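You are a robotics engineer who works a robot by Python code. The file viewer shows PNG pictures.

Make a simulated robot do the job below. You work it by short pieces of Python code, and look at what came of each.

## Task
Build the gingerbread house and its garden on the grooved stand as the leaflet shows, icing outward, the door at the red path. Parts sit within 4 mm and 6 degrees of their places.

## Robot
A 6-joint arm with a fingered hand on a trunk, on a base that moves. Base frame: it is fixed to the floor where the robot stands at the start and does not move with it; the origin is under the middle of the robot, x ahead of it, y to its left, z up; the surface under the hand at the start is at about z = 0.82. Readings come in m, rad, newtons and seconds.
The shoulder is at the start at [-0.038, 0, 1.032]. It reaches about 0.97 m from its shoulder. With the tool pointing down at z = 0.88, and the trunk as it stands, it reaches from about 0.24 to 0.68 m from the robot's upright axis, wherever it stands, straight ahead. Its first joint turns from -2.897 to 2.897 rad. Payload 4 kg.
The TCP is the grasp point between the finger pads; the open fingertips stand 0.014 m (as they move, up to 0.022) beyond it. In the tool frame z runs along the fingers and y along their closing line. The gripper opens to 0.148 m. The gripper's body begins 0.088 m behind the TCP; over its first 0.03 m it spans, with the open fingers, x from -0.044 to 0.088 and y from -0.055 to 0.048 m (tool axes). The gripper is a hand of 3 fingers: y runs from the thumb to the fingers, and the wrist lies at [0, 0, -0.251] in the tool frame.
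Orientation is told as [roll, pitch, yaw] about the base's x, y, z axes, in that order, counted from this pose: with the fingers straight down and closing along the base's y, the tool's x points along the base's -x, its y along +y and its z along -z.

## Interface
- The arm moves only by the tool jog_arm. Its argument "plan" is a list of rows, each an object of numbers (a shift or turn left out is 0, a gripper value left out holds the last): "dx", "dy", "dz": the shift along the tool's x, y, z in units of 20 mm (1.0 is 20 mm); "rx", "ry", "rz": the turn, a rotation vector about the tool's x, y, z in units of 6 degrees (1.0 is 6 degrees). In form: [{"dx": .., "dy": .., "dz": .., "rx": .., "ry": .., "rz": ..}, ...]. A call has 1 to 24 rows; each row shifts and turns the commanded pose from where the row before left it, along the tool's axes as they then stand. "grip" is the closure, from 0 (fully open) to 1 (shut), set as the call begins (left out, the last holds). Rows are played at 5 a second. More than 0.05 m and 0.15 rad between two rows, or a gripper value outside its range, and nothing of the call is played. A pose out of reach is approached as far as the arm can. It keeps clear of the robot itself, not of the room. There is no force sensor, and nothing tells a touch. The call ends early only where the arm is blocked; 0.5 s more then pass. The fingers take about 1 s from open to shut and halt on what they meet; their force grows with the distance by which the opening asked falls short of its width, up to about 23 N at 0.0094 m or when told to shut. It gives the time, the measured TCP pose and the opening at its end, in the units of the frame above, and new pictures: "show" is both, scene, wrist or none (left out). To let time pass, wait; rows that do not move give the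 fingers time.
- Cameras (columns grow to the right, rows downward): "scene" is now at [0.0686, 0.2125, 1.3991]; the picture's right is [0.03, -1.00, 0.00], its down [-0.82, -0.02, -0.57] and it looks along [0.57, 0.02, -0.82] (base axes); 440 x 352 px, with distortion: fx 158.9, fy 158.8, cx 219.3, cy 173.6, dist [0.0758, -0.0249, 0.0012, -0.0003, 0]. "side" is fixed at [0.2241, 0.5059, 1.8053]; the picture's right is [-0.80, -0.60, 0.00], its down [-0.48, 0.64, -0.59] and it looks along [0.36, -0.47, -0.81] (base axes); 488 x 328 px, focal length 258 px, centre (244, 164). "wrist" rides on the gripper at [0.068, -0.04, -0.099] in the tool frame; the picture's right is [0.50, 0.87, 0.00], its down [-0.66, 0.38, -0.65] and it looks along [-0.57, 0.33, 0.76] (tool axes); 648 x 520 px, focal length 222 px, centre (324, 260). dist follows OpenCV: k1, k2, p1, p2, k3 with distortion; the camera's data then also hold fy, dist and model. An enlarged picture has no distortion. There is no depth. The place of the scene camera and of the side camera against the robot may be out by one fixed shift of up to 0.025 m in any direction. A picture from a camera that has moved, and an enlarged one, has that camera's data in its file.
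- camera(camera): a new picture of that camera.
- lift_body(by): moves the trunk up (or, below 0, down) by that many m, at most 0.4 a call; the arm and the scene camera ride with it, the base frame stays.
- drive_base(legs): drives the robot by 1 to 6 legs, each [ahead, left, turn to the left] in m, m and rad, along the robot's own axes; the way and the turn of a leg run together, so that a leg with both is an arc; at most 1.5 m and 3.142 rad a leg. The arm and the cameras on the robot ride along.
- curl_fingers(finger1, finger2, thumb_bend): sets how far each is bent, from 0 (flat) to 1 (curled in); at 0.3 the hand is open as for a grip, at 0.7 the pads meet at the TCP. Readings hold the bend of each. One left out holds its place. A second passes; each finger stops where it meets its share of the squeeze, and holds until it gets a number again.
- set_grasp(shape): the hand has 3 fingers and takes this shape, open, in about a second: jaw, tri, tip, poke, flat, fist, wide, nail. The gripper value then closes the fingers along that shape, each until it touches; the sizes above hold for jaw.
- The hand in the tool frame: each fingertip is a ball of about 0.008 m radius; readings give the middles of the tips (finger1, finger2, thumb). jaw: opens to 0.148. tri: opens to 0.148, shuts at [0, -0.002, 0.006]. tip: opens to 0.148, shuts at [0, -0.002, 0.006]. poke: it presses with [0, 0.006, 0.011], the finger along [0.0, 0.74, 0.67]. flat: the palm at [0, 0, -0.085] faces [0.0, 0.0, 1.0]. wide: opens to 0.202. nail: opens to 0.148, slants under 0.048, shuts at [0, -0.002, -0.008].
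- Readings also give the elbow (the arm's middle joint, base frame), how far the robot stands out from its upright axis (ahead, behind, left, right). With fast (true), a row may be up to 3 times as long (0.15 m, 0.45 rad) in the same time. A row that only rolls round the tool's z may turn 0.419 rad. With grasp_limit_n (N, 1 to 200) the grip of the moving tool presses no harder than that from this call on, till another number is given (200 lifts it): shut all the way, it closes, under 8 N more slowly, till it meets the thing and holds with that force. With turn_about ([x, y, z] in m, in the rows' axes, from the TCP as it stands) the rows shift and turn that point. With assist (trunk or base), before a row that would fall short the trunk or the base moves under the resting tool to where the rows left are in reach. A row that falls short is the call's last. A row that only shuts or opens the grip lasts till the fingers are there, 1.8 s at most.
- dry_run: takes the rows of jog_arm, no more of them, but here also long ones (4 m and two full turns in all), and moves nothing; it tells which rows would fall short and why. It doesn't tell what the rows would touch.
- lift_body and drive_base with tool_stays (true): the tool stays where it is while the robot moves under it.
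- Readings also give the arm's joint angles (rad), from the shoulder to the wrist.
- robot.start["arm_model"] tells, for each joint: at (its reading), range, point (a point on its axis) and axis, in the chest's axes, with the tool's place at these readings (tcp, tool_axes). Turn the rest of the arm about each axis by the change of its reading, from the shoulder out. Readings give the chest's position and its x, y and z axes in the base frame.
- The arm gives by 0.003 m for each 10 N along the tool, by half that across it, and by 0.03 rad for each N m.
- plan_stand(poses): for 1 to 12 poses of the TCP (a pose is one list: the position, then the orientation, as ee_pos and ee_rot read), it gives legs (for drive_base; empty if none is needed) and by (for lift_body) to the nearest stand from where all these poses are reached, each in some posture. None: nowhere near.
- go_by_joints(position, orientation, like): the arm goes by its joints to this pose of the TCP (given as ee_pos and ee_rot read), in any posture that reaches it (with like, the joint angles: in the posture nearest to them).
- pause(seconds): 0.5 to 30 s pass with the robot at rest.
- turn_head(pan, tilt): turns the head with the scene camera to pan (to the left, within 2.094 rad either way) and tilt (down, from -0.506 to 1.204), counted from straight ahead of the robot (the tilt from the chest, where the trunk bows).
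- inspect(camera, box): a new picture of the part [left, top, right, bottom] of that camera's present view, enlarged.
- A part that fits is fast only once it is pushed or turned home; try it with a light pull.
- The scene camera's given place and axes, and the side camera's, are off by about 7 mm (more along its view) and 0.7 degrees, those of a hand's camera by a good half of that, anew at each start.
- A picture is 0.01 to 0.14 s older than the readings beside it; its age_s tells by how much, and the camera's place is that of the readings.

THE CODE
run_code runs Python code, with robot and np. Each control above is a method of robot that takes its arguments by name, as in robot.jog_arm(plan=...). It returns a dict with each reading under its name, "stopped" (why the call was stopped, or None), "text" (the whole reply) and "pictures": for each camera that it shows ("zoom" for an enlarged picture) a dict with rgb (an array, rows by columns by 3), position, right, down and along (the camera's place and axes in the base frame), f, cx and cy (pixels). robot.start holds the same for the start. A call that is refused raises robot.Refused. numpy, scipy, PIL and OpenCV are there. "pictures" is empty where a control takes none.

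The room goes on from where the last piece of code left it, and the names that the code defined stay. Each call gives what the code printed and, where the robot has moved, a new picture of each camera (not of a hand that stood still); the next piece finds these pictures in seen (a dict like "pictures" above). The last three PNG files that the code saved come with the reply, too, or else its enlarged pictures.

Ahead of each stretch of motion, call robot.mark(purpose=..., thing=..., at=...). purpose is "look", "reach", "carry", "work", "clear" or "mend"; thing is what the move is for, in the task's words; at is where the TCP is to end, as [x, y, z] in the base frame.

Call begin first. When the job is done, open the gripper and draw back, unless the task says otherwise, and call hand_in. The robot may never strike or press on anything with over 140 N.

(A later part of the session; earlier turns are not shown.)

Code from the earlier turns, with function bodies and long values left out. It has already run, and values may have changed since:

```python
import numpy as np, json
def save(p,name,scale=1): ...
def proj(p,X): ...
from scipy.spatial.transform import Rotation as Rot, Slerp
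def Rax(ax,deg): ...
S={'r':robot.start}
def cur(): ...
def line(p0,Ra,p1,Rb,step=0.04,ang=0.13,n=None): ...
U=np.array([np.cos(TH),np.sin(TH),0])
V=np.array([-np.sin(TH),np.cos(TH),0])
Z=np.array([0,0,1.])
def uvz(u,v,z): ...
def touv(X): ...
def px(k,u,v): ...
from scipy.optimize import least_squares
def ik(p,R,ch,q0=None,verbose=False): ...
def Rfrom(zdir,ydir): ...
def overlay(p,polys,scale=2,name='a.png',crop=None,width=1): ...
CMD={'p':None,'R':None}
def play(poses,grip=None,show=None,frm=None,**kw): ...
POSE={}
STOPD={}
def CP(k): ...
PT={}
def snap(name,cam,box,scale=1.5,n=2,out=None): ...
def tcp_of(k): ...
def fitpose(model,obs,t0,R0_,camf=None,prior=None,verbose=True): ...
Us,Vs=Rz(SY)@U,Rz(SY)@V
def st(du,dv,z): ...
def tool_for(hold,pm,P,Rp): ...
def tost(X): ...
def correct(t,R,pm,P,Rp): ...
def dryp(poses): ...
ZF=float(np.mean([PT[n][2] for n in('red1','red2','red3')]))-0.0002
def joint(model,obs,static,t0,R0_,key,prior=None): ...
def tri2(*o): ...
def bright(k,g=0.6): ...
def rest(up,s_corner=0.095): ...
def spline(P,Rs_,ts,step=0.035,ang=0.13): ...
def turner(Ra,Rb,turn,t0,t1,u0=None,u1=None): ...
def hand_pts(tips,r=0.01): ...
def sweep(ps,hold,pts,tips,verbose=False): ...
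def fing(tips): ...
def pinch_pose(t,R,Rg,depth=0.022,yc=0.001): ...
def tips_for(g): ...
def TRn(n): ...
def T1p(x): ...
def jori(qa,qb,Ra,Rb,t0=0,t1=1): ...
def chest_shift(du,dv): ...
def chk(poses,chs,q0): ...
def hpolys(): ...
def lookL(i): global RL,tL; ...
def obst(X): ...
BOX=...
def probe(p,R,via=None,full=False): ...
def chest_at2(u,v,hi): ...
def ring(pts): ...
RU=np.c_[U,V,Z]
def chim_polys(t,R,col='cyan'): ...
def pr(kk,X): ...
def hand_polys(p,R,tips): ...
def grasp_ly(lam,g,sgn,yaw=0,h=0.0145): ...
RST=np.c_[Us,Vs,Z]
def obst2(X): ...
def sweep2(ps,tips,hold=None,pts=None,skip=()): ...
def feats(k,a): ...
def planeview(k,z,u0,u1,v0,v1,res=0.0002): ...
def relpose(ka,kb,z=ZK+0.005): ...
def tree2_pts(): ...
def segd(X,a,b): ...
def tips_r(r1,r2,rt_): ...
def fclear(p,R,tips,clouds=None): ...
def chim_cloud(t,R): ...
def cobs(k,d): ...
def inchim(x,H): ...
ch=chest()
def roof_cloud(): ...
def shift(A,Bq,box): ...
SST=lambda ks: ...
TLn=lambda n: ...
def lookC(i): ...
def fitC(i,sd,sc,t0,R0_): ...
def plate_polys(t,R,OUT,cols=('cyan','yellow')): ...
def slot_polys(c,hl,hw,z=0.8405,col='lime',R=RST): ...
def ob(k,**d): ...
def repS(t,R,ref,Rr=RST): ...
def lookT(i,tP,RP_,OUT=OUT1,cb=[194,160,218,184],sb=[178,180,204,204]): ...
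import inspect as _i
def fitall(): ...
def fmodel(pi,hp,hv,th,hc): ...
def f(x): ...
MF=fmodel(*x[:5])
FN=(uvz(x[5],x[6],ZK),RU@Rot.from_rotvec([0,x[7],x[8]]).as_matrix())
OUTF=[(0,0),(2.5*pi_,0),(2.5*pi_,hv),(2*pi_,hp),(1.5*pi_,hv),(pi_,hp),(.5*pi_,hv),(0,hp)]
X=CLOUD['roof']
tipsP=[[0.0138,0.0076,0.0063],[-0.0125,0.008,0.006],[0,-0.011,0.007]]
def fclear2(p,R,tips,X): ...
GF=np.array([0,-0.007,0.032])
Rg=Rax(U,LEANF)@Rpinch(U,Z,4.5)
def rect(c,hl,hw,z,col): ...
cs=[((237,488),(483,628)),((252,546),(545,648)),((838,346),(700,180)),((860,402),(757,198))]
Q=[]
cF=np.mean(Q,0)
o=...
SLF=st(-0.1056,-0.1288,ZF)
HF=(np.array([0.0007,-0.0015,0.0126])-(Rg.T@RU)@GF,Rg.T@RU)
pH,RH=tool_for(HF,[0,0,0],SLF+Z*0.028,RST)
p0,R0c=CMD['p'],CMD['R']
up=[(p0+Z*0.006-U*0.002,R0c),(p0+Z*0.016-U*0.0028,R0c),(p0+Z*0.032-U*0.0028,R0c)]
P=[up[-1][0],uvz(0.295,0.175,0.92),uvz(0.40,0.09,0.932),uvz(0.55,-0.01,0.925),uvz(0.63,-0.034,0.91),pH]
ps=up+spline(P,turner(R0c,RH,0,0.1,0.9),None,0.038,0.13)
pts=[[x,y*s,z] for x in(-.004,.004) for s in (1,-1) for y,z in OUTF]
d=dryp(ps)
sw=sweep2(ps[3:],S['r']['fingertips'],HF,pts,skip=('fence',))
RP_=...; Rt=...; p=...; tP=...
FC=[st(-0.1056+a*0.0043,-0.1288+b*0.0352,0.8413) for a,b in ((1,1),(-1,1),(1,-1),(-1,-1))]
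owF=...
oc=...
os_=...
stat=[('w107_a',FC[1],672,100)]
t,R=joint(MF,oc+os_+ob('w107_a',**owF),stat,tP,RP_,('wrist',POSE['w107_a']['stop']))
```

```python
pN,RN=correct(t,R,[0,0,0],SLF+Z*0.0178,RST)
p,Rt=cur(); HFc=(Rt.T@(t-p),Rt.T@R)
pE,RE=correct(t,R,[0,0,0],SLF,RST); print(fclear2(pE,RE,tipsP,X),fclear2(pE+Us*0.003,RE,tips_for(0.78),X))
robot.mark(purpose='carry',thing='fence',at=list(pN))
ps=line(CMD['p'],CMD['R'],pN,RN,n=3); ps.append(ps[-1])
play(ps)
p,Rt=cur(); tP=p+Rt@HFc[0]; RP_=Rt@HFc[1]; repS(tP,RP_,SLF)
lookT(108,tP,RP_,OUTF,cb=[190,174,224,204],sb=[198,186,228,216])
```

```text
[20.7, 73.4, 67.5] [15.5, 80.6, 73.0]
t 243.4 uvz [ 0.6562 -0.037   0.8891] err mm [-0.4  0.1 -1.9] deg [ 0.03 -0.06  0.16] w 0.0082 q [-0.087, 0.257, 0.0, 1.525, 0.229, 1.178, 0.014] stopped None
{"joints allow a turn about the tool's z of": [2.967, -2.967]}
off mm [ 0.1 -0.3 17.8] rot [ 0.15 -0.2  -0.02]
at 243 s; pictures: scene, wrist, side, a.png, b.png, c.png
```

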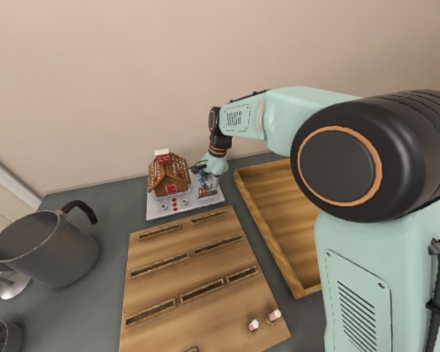

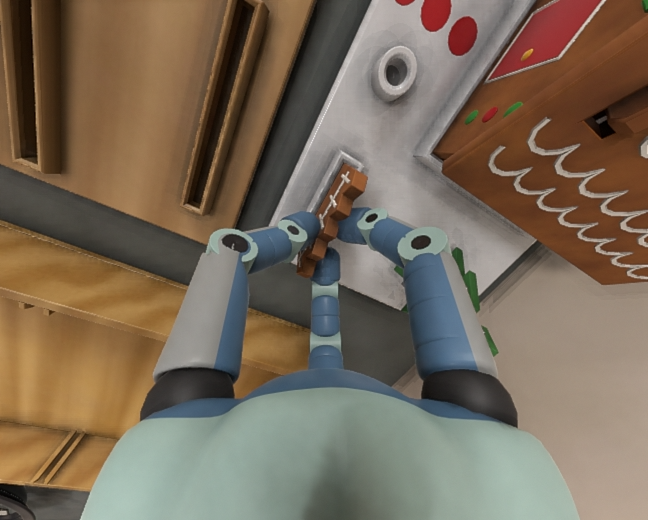

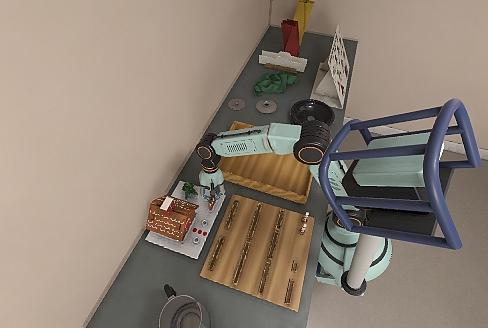

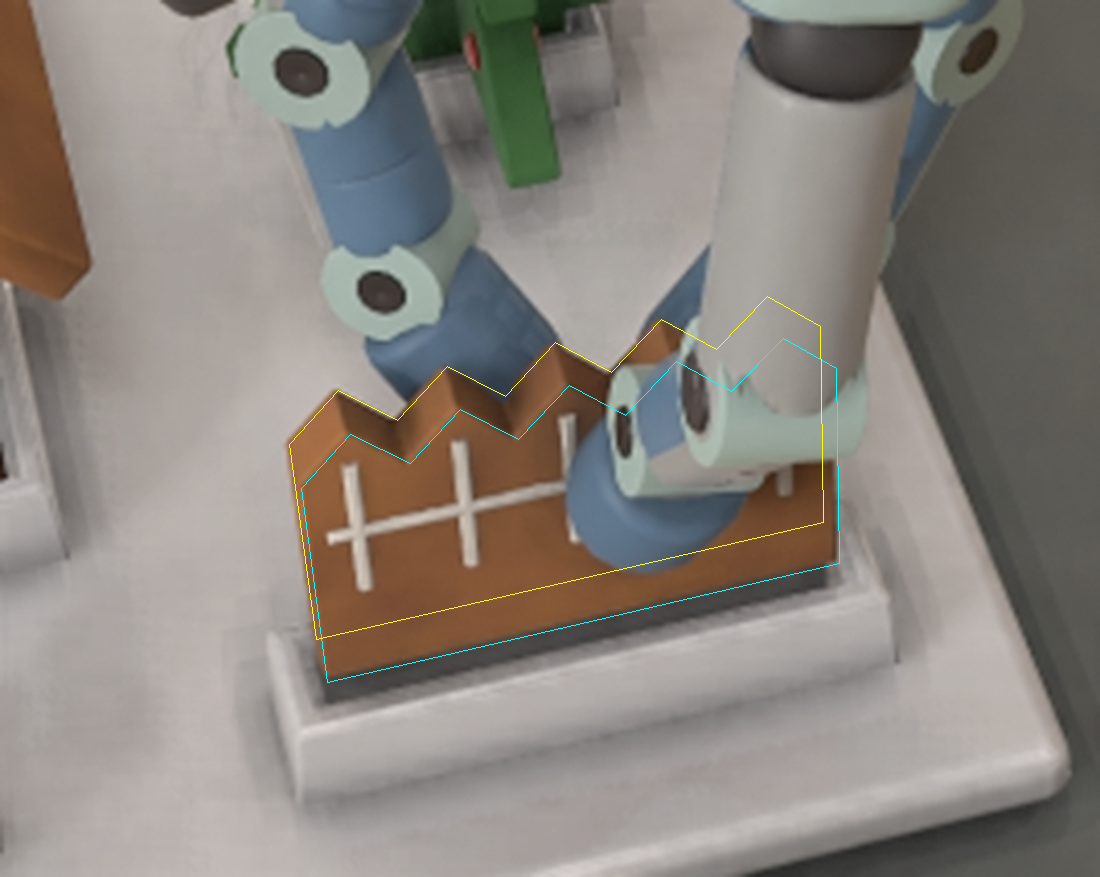

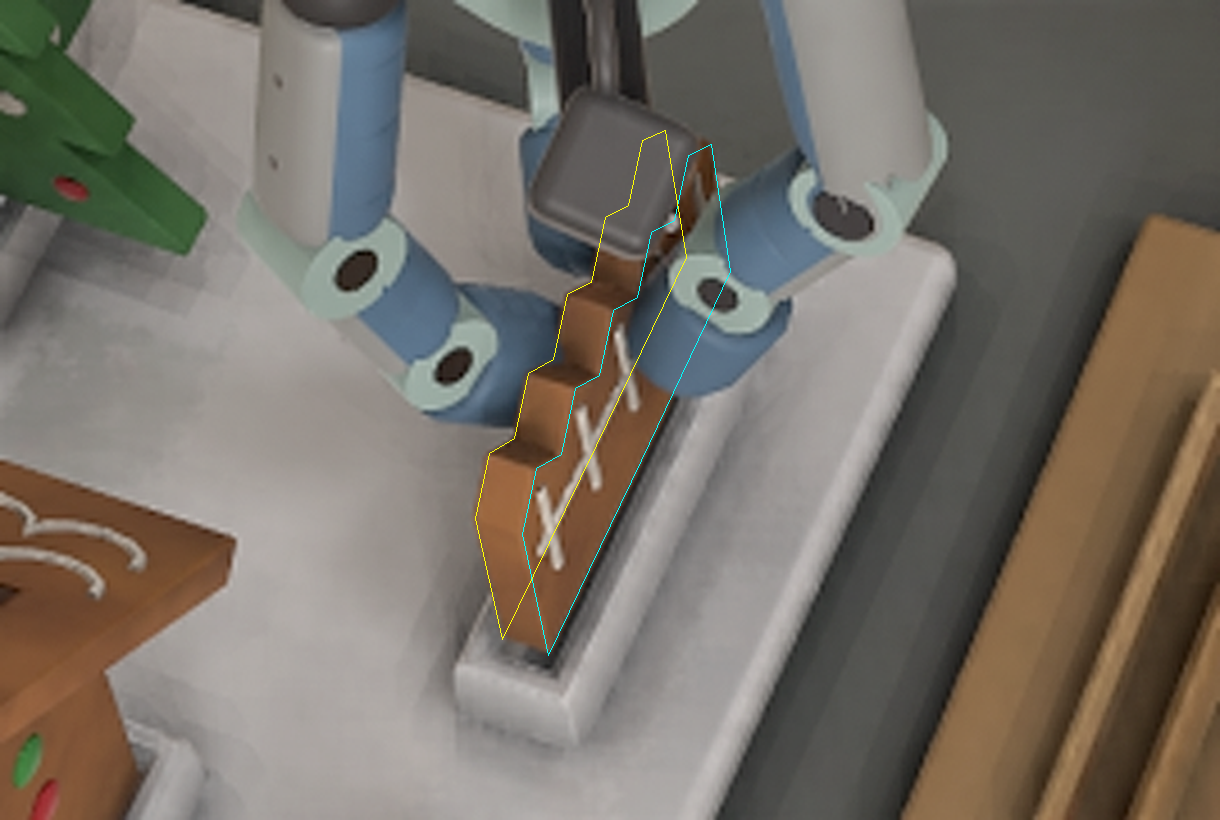

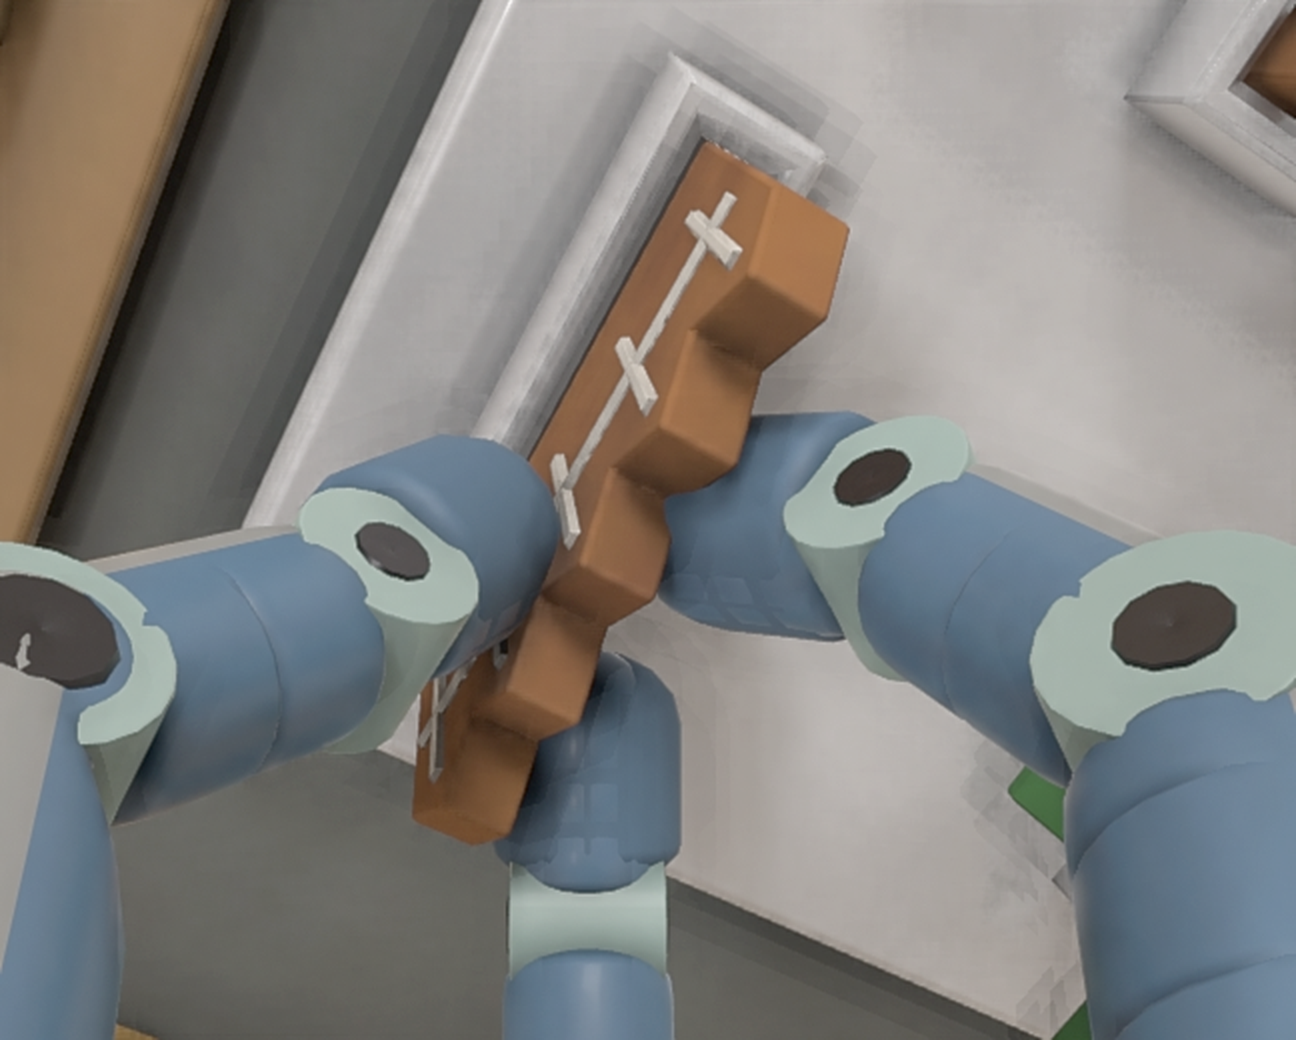

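```python
p0=CMD['p']; pN=p0-Z*0.0168+Vs*0.0001
robot.mark(purpose='carry',thing='fence',at=list(pN))
ps=[(p0+(pN-p0)*s,CMD['R']) for s in (0.15,0.3,0.48,0.68,0.86,1.0,1.0)]
play(ps)
p,Rt=cur(); tP=p+Rt@HFc[0]; RP_=Rt@HFc[1]; repS(tP,RP_,SLF)
lookT(109,SLF,RST,OUTF,cb=[190,174,224,204],sb=[198,186,228,216]); print(S['r']['fingertips'])
```

```text
t 245.1 uvz [ 0.6564 -0.0362  0.8729] err mm [-0.1  0.8 -1.3] deg [ 0.03 -0.06  0.16] w 0.0079 q [-0.087, 0.272, 0.0, 1.55, 0.232, 1.138, 0.003] stopped None
{"joints allow a turn about the tool's z of": [2.967, -2.967]}
off mm [0.4 0.4 1.6] rot [ 0.15 -0.2  -0.02]
[[0.0135, 0.0053, 0.0063], [-0.0132, 0.0072, 0.005], [-0.0002, -0.0125, 0.0068]]
at 245 s; pictures: scene, wrist, side, a.png, b.png, c.png
```

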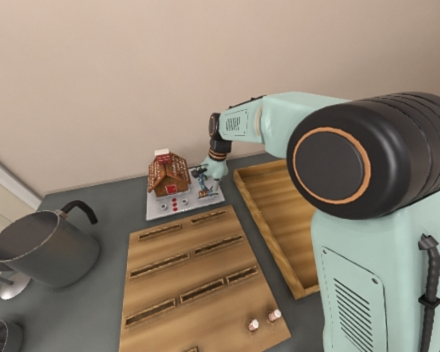

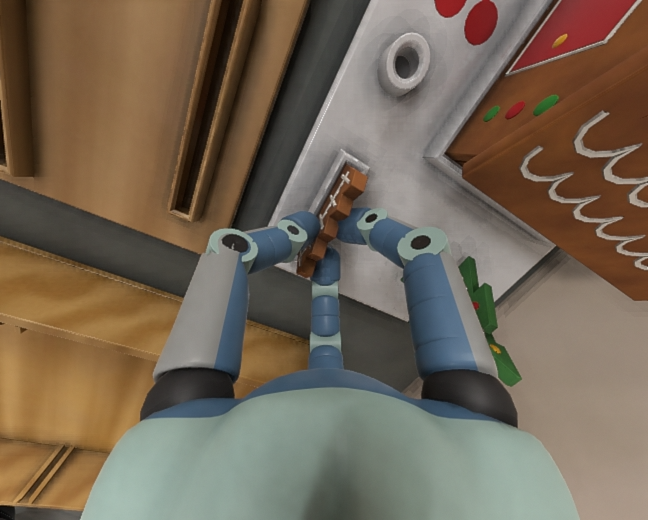

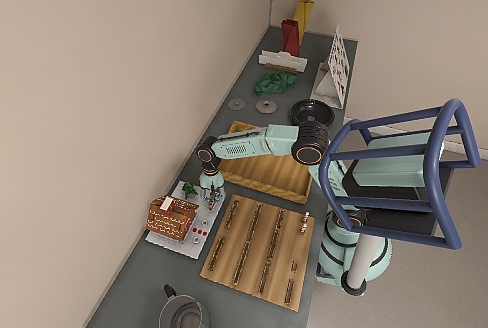

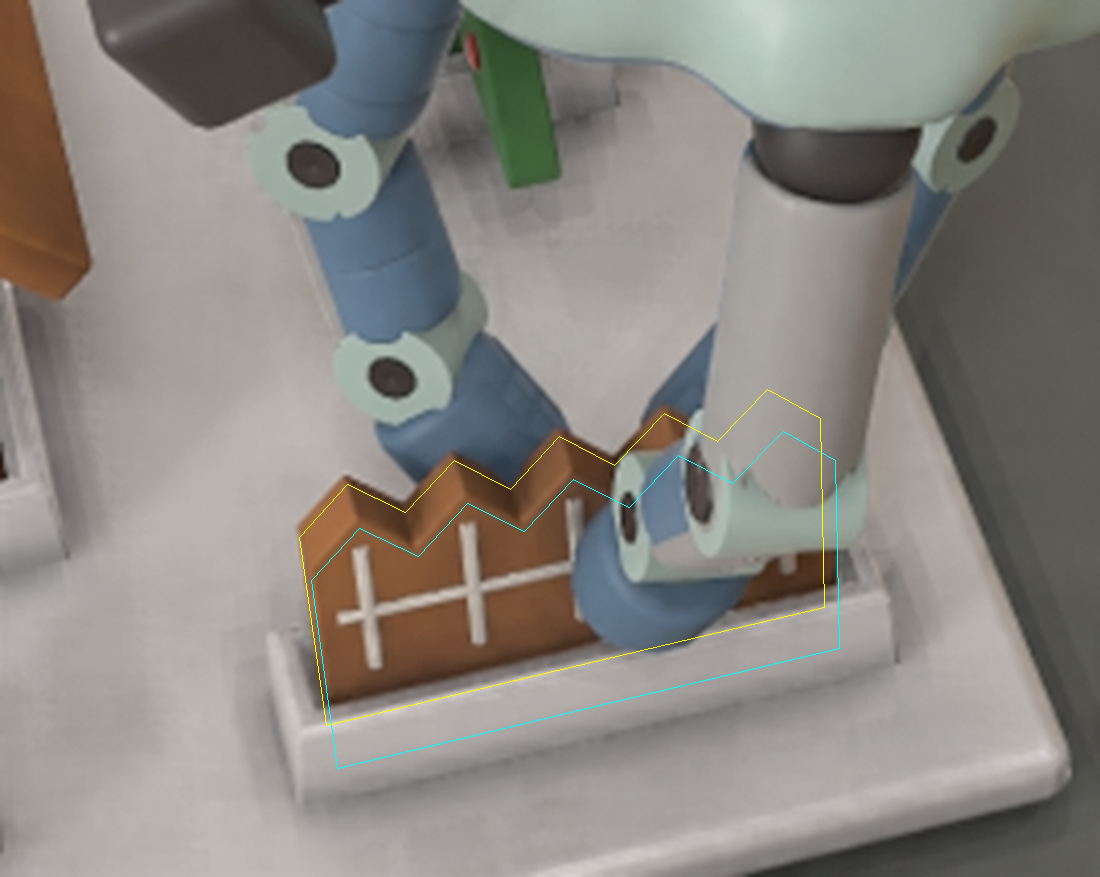

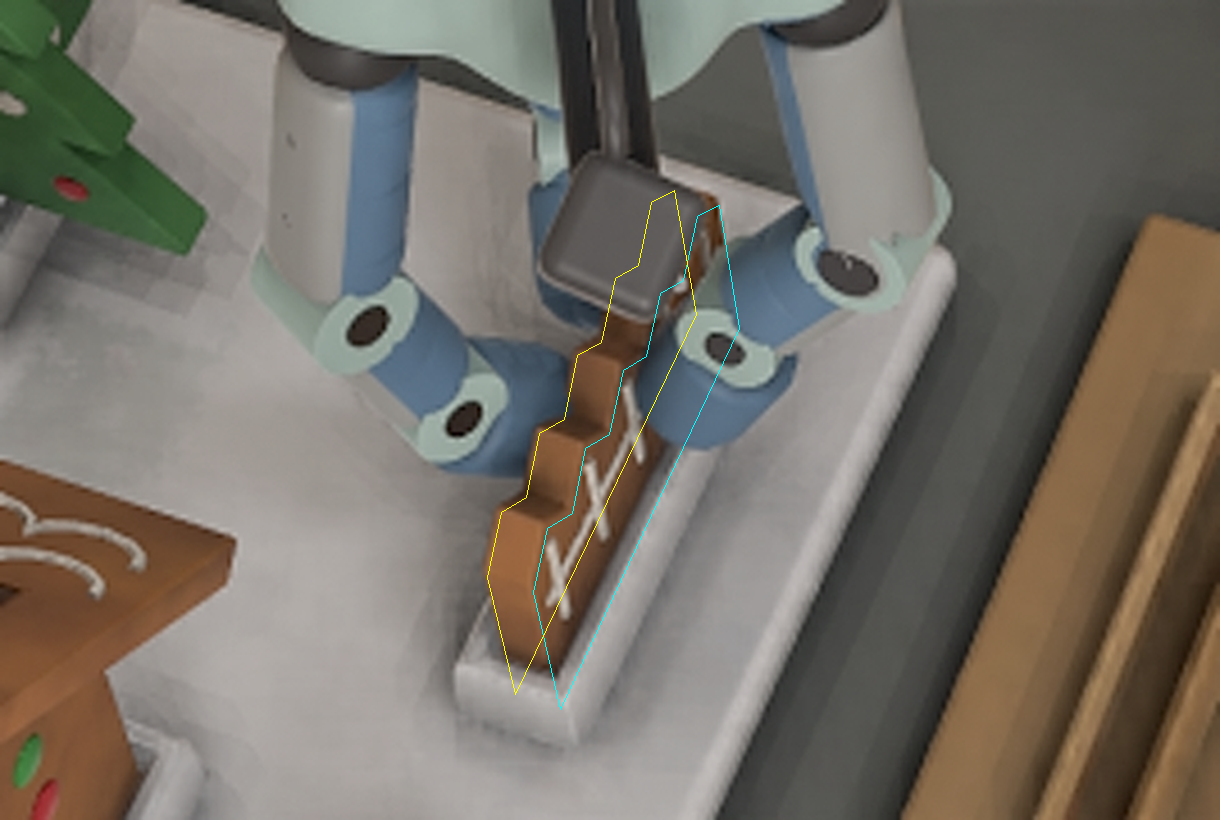

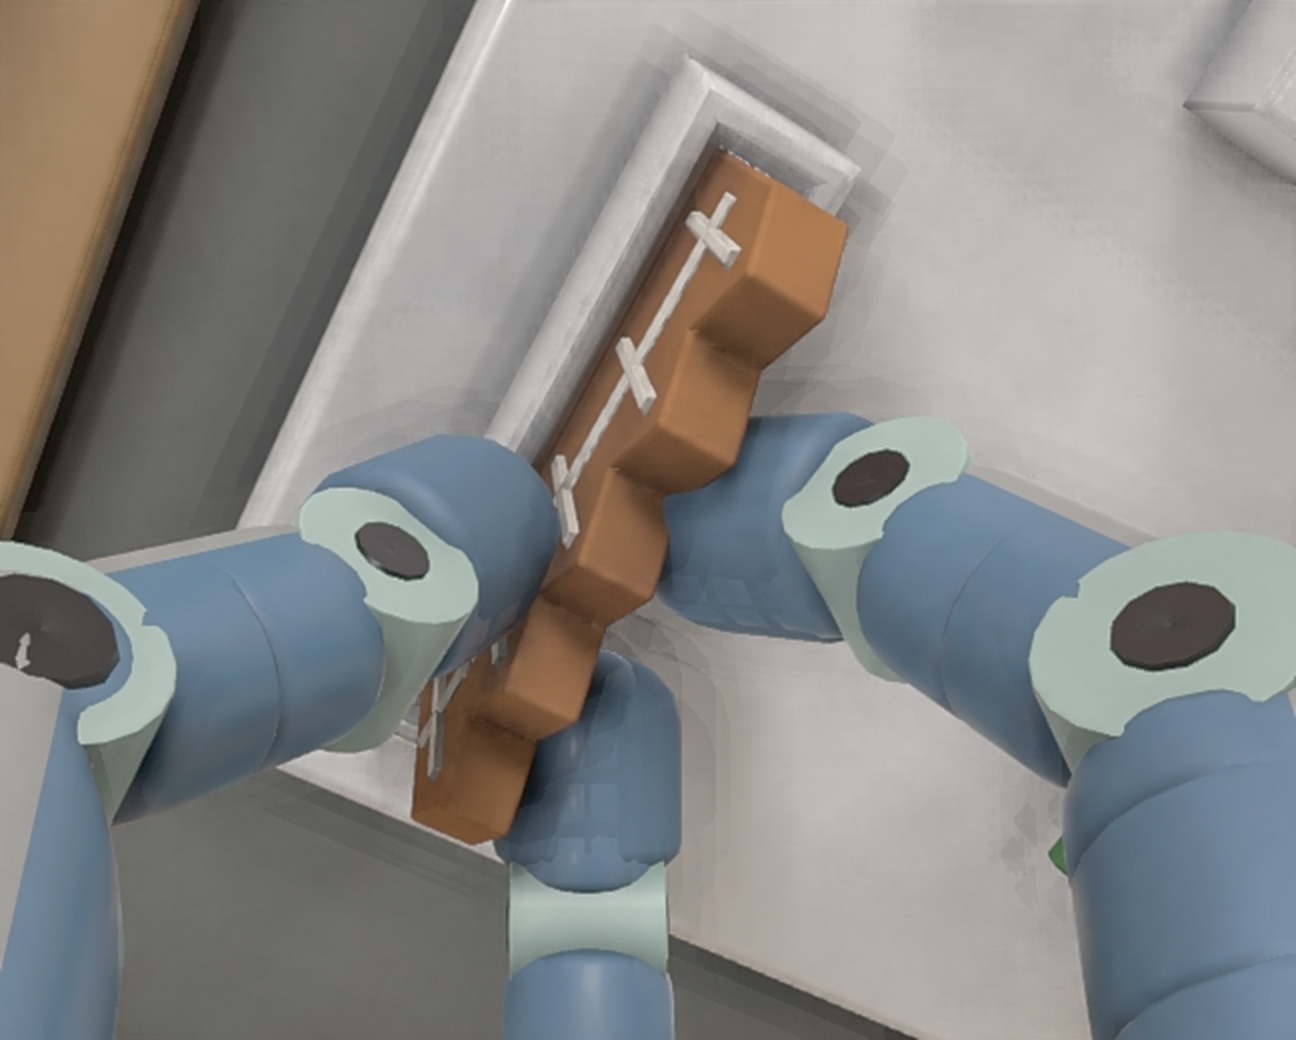

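```python
pN=CMD['p']-Z*0.0012
play([(pN,CMD['R'])])
robot.mark(purpose='clear',thing='fence',at=list(pN))
play([(pN,CMD['R'])]*2,grip=0.78)
lookT(110,SLF,RST,OUTF,cb=[190,174,224,204],sb=[198,186,228,216]); print(S['r']['fingertips'])
snap('c110_k','scene',[240,300,290,340],2.5,n=3); snap('s110_k','side',[290,205,320,240],2.5,n=3)
STOPD[('side',POSE['s110_k']['stop'])]=STOPD[('side',POSE['s81_b']['stop'])]; STOPD[('scene',POSE['c110_k']['stop'])]=STOPD[('scene',POSE['c91_a']['stop'])]
save(bright('c110_k',0.9),'b.png',2.5); save(bright('s110_k',0.9),'c.png',2.5)
```

```text
t 245.6 uvz [ 0.6569 -0.0372  0.8716] err mm [ 0.4 -0.2 -1.4] deg [ 0.03 -0.06  0.16] w 0.0079 q [-0.087, 0.274, 0.0, 1.55, 0.232, 1.134, 0.002] stopped None
{"joints allow a turn about the tool's z of": [2.967, -2.967]}
t 246.8 uvz [ 0.6569 -0.0372  0.8716] err mm [ 0.3 -0.2 -1.4] deg [ 0.03 -0.06  0.16] w 0.0346 q [-0.087, 0.274, 0.0, 1.552, 0.232, 1.134, 0.002] stopped None
{"joints allow a turn about the tool's z of": [2.967, -2.967]}
[[0.021, 0.0126, 0.0062], [-0.0206, 0.0114, 0.0059], [-0.0005, -0.0247, 0.0065]]
at 247 s; pictures: scene, wrist, side, a.png, b.png, c.png
```

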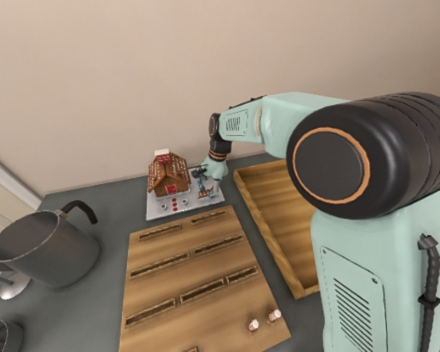

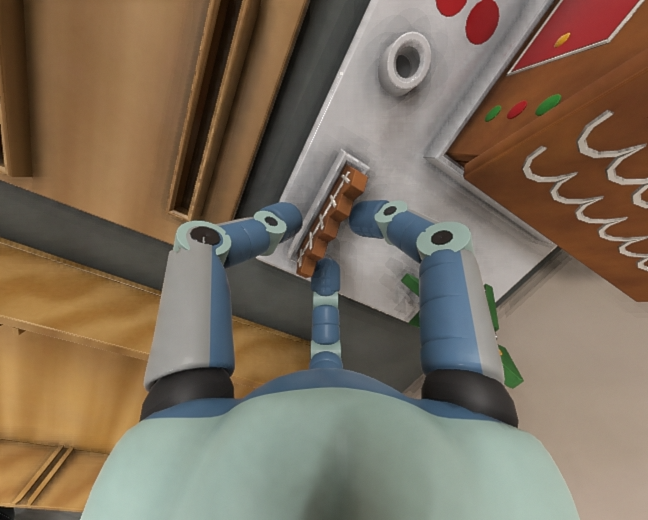

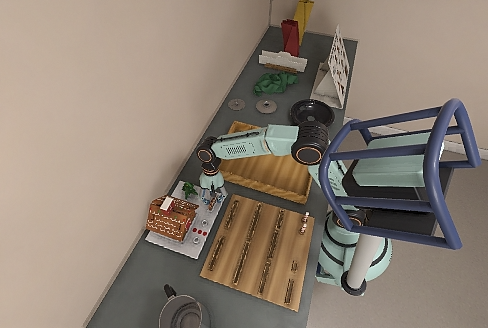

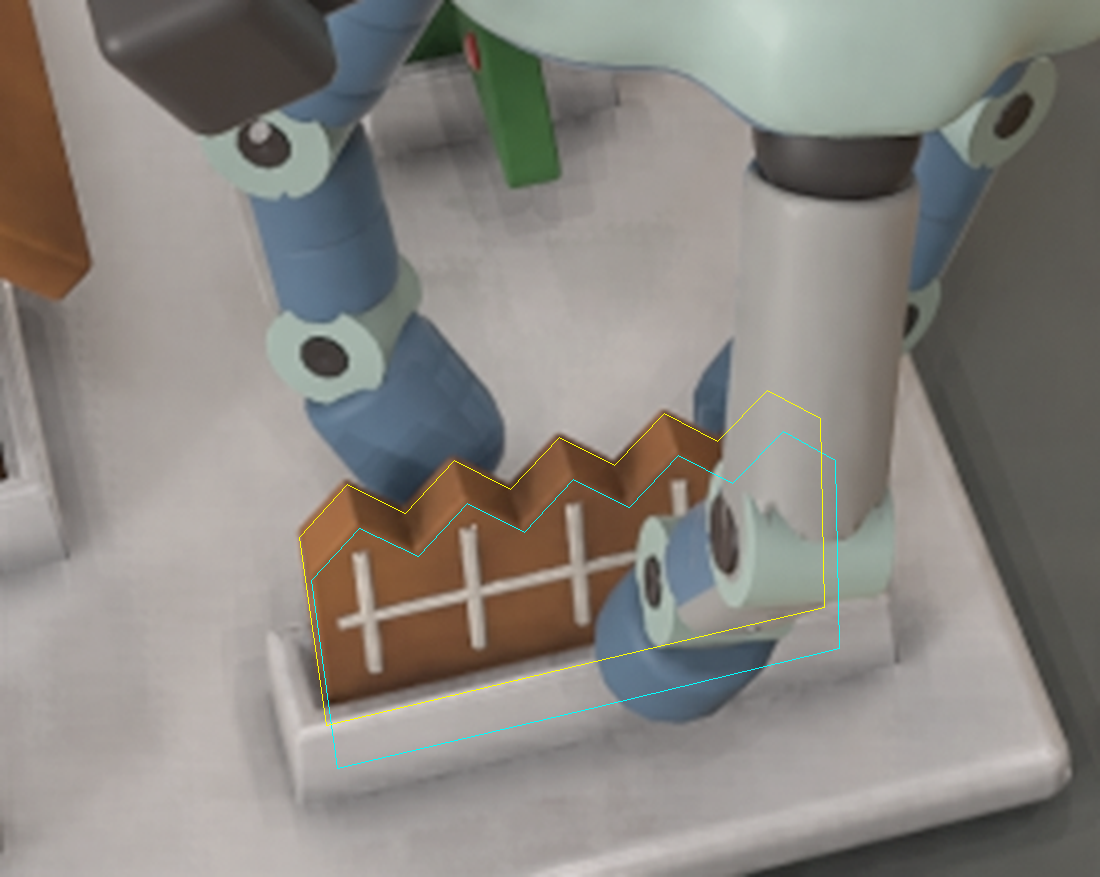

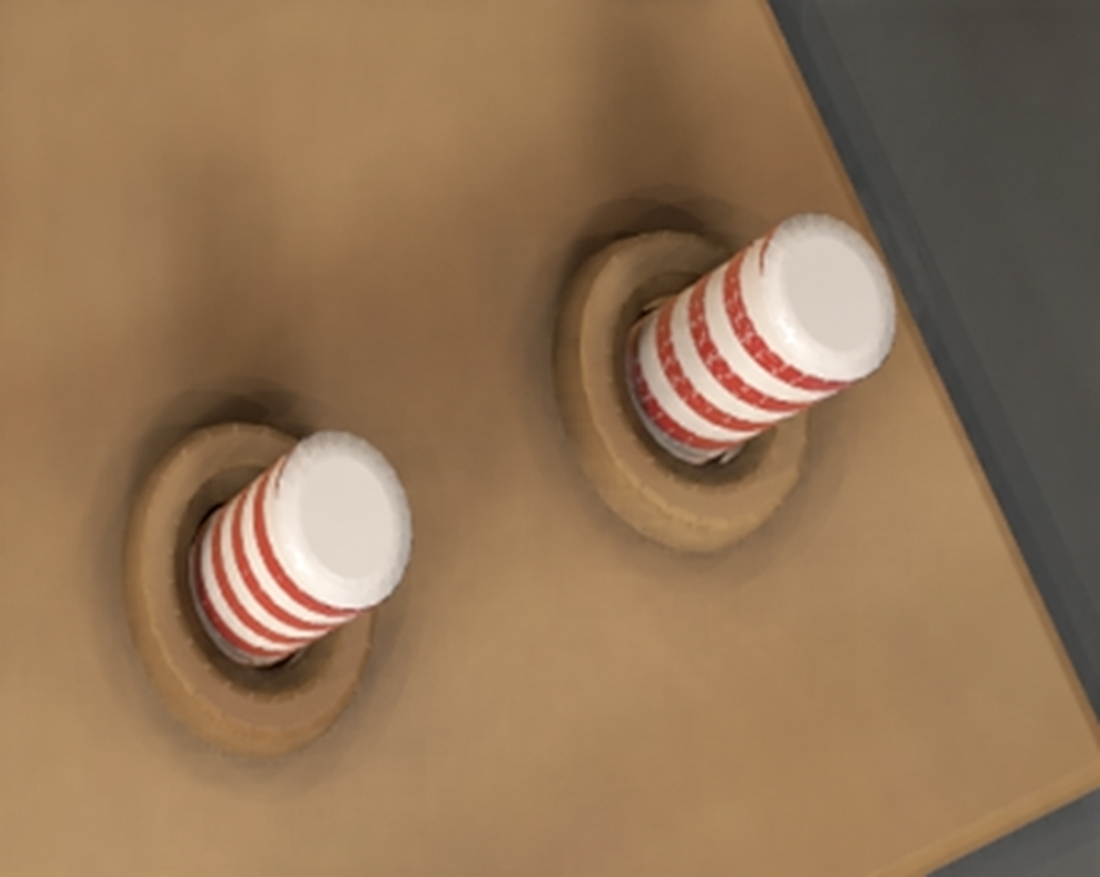

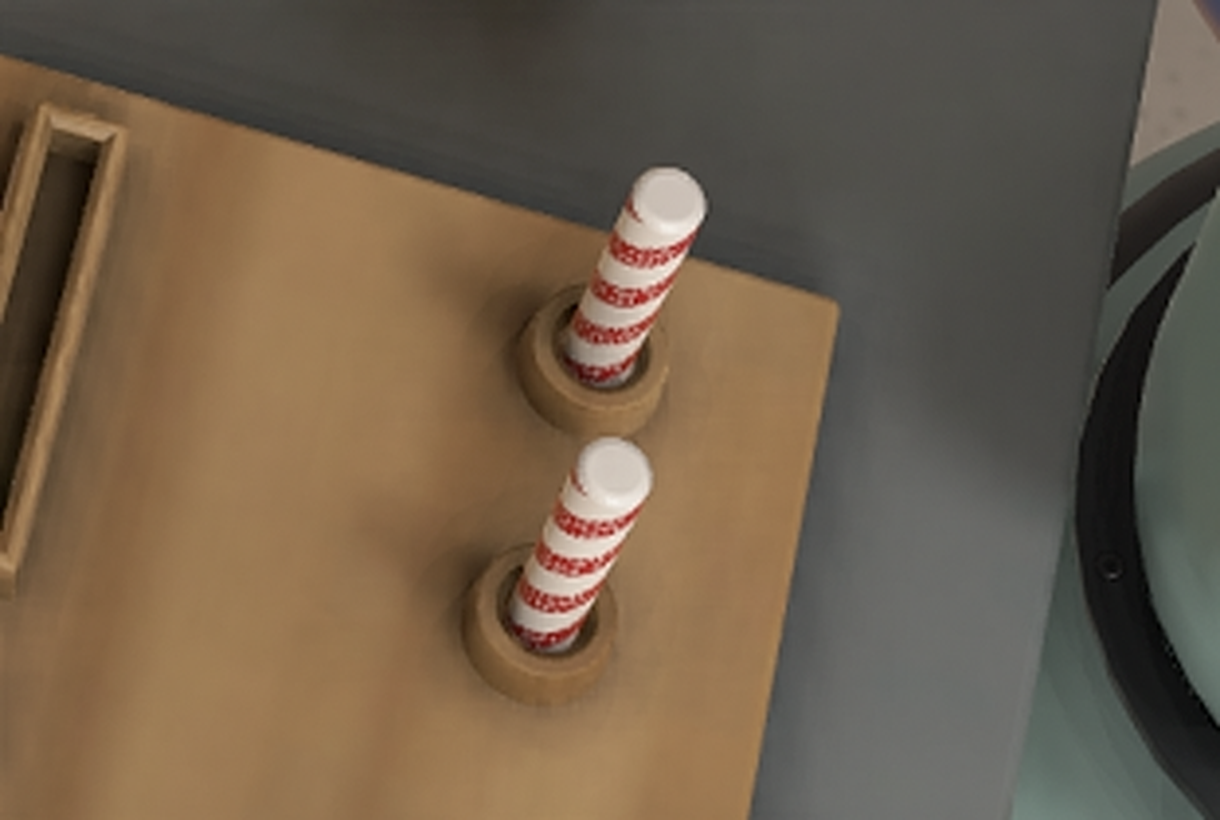

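```python
def tri(*obs,X0=None):
    cams=[CP(k) for k,_ in obs]
    o=least_squares(lambda X:np.ravel([proj(c,X)[0]-px(k,*a) for c,(k,a) in zip(cams,obs)]),X0 if X0 is not None else uvz(0.3,0,0.88),x_scale=1e-3); return o.x,o.fun.round(1)
for n,a,b in (('L',(347,519),(616,470)),('R',(831,295),(669,198)),('ringL',(258,574),(545,611)),('ringR',(697,376),(599,346))):
    Xc,e=tri(('c110_k',a),('s110_k',b)); print(n,touv(Xc),e); PT['k'+n]=Xc
c=CP('s110_k'); print('dia',76/2.5/c['f']*((PT['kL']-c['position'])@c['along']))
print(BOX['chimney'])
```

```text
L [ 0.276  -0.0275  0.8991] [-0.1  1.1 -1.9 -1.6]
R [ 0.2764 -0.0762  0.9008] [-0.1  0.6 -1.  -1. ]
ringL [ 0.2764 -0.0279  0.8389] [-0.1  1.4 -2.3 -1.8]
ringR [ 0.2765 -0.0772  0.8401] [-0.2  0.8 -1.2 -1.1]
dia 0.01214549298172575
((0.759880941617456, 0.10073982881516906, 0.9774), (0.013, 0.024, 0.028))
at 247 s; pictures: none, as the robot has not moved
```

```python
SKR=st(-0.1068,-0.0375,ZF); SKL=st(-0.1066,0.0386,ZF); LC=0.071; GD=0.009
def Rhand(yaw,lean,ldir):
    """yaw: direction of tool y (deg from +u); the hand's body leans by lean towards ldir (deg from +u)"""
    y=U*np.cos(np.radians(yaw))+V*np.sin(np.radians(yaw)); d=U*np.cos(np.radians(ldir))+V*np.sin(np.radians(ldir))
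    return Rax(np.cross(Z,d),lean)@Rfrom(-Z,y)
def tipsr(r): return [[.866*r,.5*r,.006],[-.866*r,.5*r,.006],[0,-r,.006]]
Xn=X[np.array([touv(x)[0] for x in X])<0.74]
for nm,sk in (('R',SKR),('L',SKL)):
    for lean in (0,5,10,15,20):
        best=[]
        for yaw in range(-60,60,10):
            b=None
            for ld in ((150,165,180,195,210) if lean else (180,)):
                Rr=Rhand(yaw,lean,ld); p=sk+Z*(LC-GD+0.002)-Rr@np.array([0,0,0.0125])
                c=(min(fclear2(p,Rr,tipsr(0.019),Xn)),min(fclear2(p,Rr,tipsr(0.013),Xn)),ld)
                if b is None or c>b: b=c
            best.append((b,yaw))
        best.sort(reverse=True); print(nm,lean,[(y,)+b for b,y in best[:3]])
```

```text
R 0 [(0, -2.8, -1.5, 180), (10, -4.6, -2.2, 180), (-10, -9.4, -8.0, 180)]
R 5 [(0, 1.9, 3.8, 180), (10, -2.9, -0.1, 180), (-10, -4.3, -2.8, 165)]
R 10 [(0, 4.3, 6.3, 165), (-10, 0.3, 2.1, 165), (10, -1.0, 1.8, 165)]
R 15 [(0, 6.2, 8.0, 165), (-10, 4.2, 5.6, 180), (10, 1.0, 3.8, 165)]
R 20 [(0, 8.2, 9.8, 165), (-10, 7.9, 9.3, 180), (10, 3.2, 5.6, 165)]
L 0 [(-10, -4.2, -1.8, 180), (0, -4.4, -2.9, 180), (-20, -9.5, -6.7, 180)]
L 5 [(0, 0.4, 2.5, 180), (-10, -2.4, 0.2, 180), (10, -5.6, -4.1, 195)]
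L 10 [(0, 4.3, 6.6, 180), (-10, -0.6, 2.1, 195), (10, -1.1, 0.9, 195)]
L 15 [(0, 6.7, 8.3, 195), (10, 3.0, 4.5, 180), (-10, 1.4, 4.0, 195)]
L 20 [(0, 8.7, 10.1, 195), (10, 6.5, 8.2, 180), (-10, 3.6, 5.8, 195)]
at 247 s; pictures: none, as the robot has not moved
```

```python
KR=uvz(0.2755,-0.0790,0.8945); KL=uvz(0.2752,-0.0292,0.8945)
def cane_cloud(top,L=0.071,r=0.006): return np.array([top-Z*z+r*(U*np.cos(a)+V*np.sin(a)) for z in np.arange(0,L,0.003) for a in np.arange(0,6.28,0.4)])
q=S['r']['joint angles']
for lean in (10,12,14):
    Rk=Rhand(-30,lean,30); p=KR-Z*GD-Rk@np.array([0,0,0.0125])
    qq,e=ik(p,Rk,ch); qh,eh=ik(p+Z*0.07,Rk,ch)
    via=[(uvz(0.6,-0.04,0.94),CMD['R']),(p+Z*0.045,Rk)]
    print(lean,qq.round(2),round(e,4),probe(p,Rk,via),fclear2(p,Rk,tipsr(0.022),cane_cloud(KL)))
for nm,sk in (('R',SKR),('L',SKL)):
  for lean,ct in ((12,0),(12,3),(8,0),(8,3),(4,4),(0,4)):
    Rc_=Rax(np.cross(Z,-U),ct); Rr=Rc_@Rhand(120,lean,180); p=sk+Z*0.013+Rc_@(Z*(LC-GD+0.003-0.013))-Rr@np.array([0,0,0.0125])
    print(nm,lean,ct,fclear2(p,Rr,tipsr(0.019),Xn),fclear2(p,Rr,tipsr(0.013),Xn),ik(p,Rr,ch)[0].round(2) if ct==0 and lean==12 else '')
```

```text
10 [-0.54 -0.63  0.    2.53 -0.12  1.23  1.11] 0.0 ok [26.3, 56.7, 23.6]
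12 [-0.54 -0.6   0.    2.51 -0.12  1.25  1.11] 0.0 ok [26.3, 56.5, 23.1]
14 [-0.54 -0.57  0.    2.5  -0.12  1.26  1.11] 0.0 ok [26.3, 56.4, 22.6]
R 12 0 [46.6, 6.9, 8.9] [40.8, 9.9, 11.0] [-0.46  0.18  0.    1.63 -0.23  0.95 -1.54]
R 12 3 [49.5, 11.8, 12.7] [43.7, 14.6, 15.0] 
R 8 0 [46.0, 4.0, 7.3] [40.2, 6.7, 9.3] 
R 8 3 [49.0, 8.7, 11.1] [43.2, 11.7, 13.3] 
R 4 4 [49.5, 7.3, 10.8] [43.7, 10.1, 12.8] 
R 0 4 [48.9, 4.3, 9.2] [43.1, 6.3, 10.9] 
L 12 0 [46.3, 5.6, 5.3] [40.5, 7.3, 8.4] [-0.6   0.28  0.    1.48 -0.28  1.02 -1.4 ]
L 12 3 [49.2, 9.2, 10.2] [43.4, 11.0, 13.0] 
L 8 0 [45.8, 4.2, 2.5] [40.0, 6.1, 5.2] 
L 8 3 [48.8, 7.8, 7.1] [42.9, 9.7, 10.2] 
L 4 4 [49.3, 7.6, 5.8] [43.4, 9.7, 8.6] 
L 0 4 [48.7, 6.3, 2.7] [42.9, 8.4, 4.9]
at 247 s; pictures: scene, wrist, side
```

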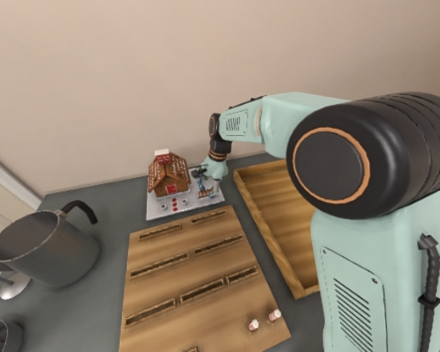

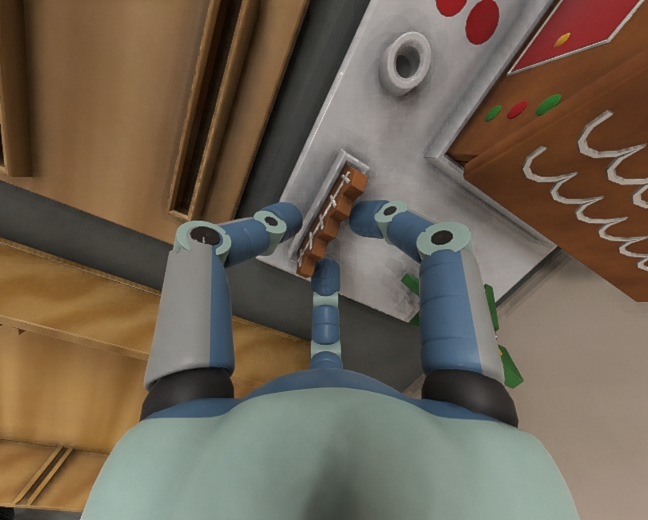

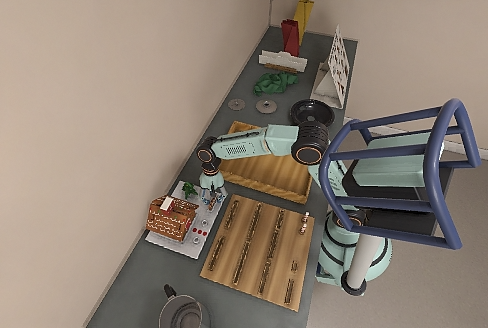

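```python
Rk=Rhand(-30,12,30); pk=KR-Z*GD-Rk@np.array([0,0,0.0125]); pHv=pk+Z*0.042
p0,R0c=CMD['p'],CMD['R']
up=[(p0+Us*0.003+Z*0.004,R0c),(p0+Us*0.003+Z*0.02,R0c),(p0+Us*0.002+Z*0.04,R0c)]
P=[up[-1][0],uvz(0.635,-0.042,0.932),uvz(0.55,-0.055,0.948),uvz(0.40,-0.07,0.955),uvz(0.30,-0.077,0.949),pHv]
ps=up+spline(P,turner(R0c,Rk,-30,0.08,0.9),None,0.04,0.13)
BOX['fence']=(tuple(touv(SLF)[:2])+(0.8505,),(0.004,0.035,0.0236))
d=dryp(ps+[(pk,Rk)]); sw=sweep2(ps[2:],tips_for(0.78)); print(len(ps),d[:200],sw,min(min(fclear2(p,R_,tips_for(0.78),Xn)) for p,R_ in ps[:6]))
if 'every row' in d and min(sw.values())>8:
    robot.mark(purpose='clear',thing='fence',at=list(ps[2][0]))
    play(ps[:3])
    robot.mark(purpose='reach',thing='candy cane',at=list(ps[-1][0]))
    play(ps[3:])
    snap('w111_a','wrist',[220,80,460,320],2)
    def cane_polys(top,d=Z,L=0.071,r=0.006,col='cyan'):
        a=np.cross(d,V); a/=np.linalg.norm(a); b=np.cross(d,a)
        return [([top-d*z+r*(a*np.cos(t_)+b*np.sin(t_)) for t_ in np.linspace(0,2*np.pi,25)],col) for z in (0,L-0.012,L)]+[([top,top-d*L],col)]
    overlay(bright('w111_a',0.7),cane_polys(KR)+cane_polys(KL),2,'b.png')
    snap('c111_a','scene',[140,135,230,225],2,out='a')
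```

```text
13 every row is in reach
 {'house': 23.1, 'caneL': 39.9, 'caneR': 23.9, 'fence': 16.2, 'tree2': 49.9} 15.7
t 247.9 uvz [ 0.6588 -0.037   0.9117] err mm [ 0.2  0.1 -1.3] deg [ 0.03 -0.06  0.16] w 0.0343 q [-0.087, 0.244, 0.0, 1.477, 0.223, 1.236, 0.028] stopped None
{"joints allow a turn about the tool's z of": [2.967, -2.967]}
t 250.4 uvz [ 0.2782 -0.0768  0.9389] err mm [ 0.4  0.9 -0.8] deg [-0.03 -0.3   0.2 ] w 0.0343 q [-0.578, -0.649, 0.0, 2.421, -0.119, 1.389, 1.127] stopped None
{"joints allow a turn about the tool's z of": [1.745, -4.014]}
at 250 s; pictures: scene, wrist, side, b.png, a.png
```

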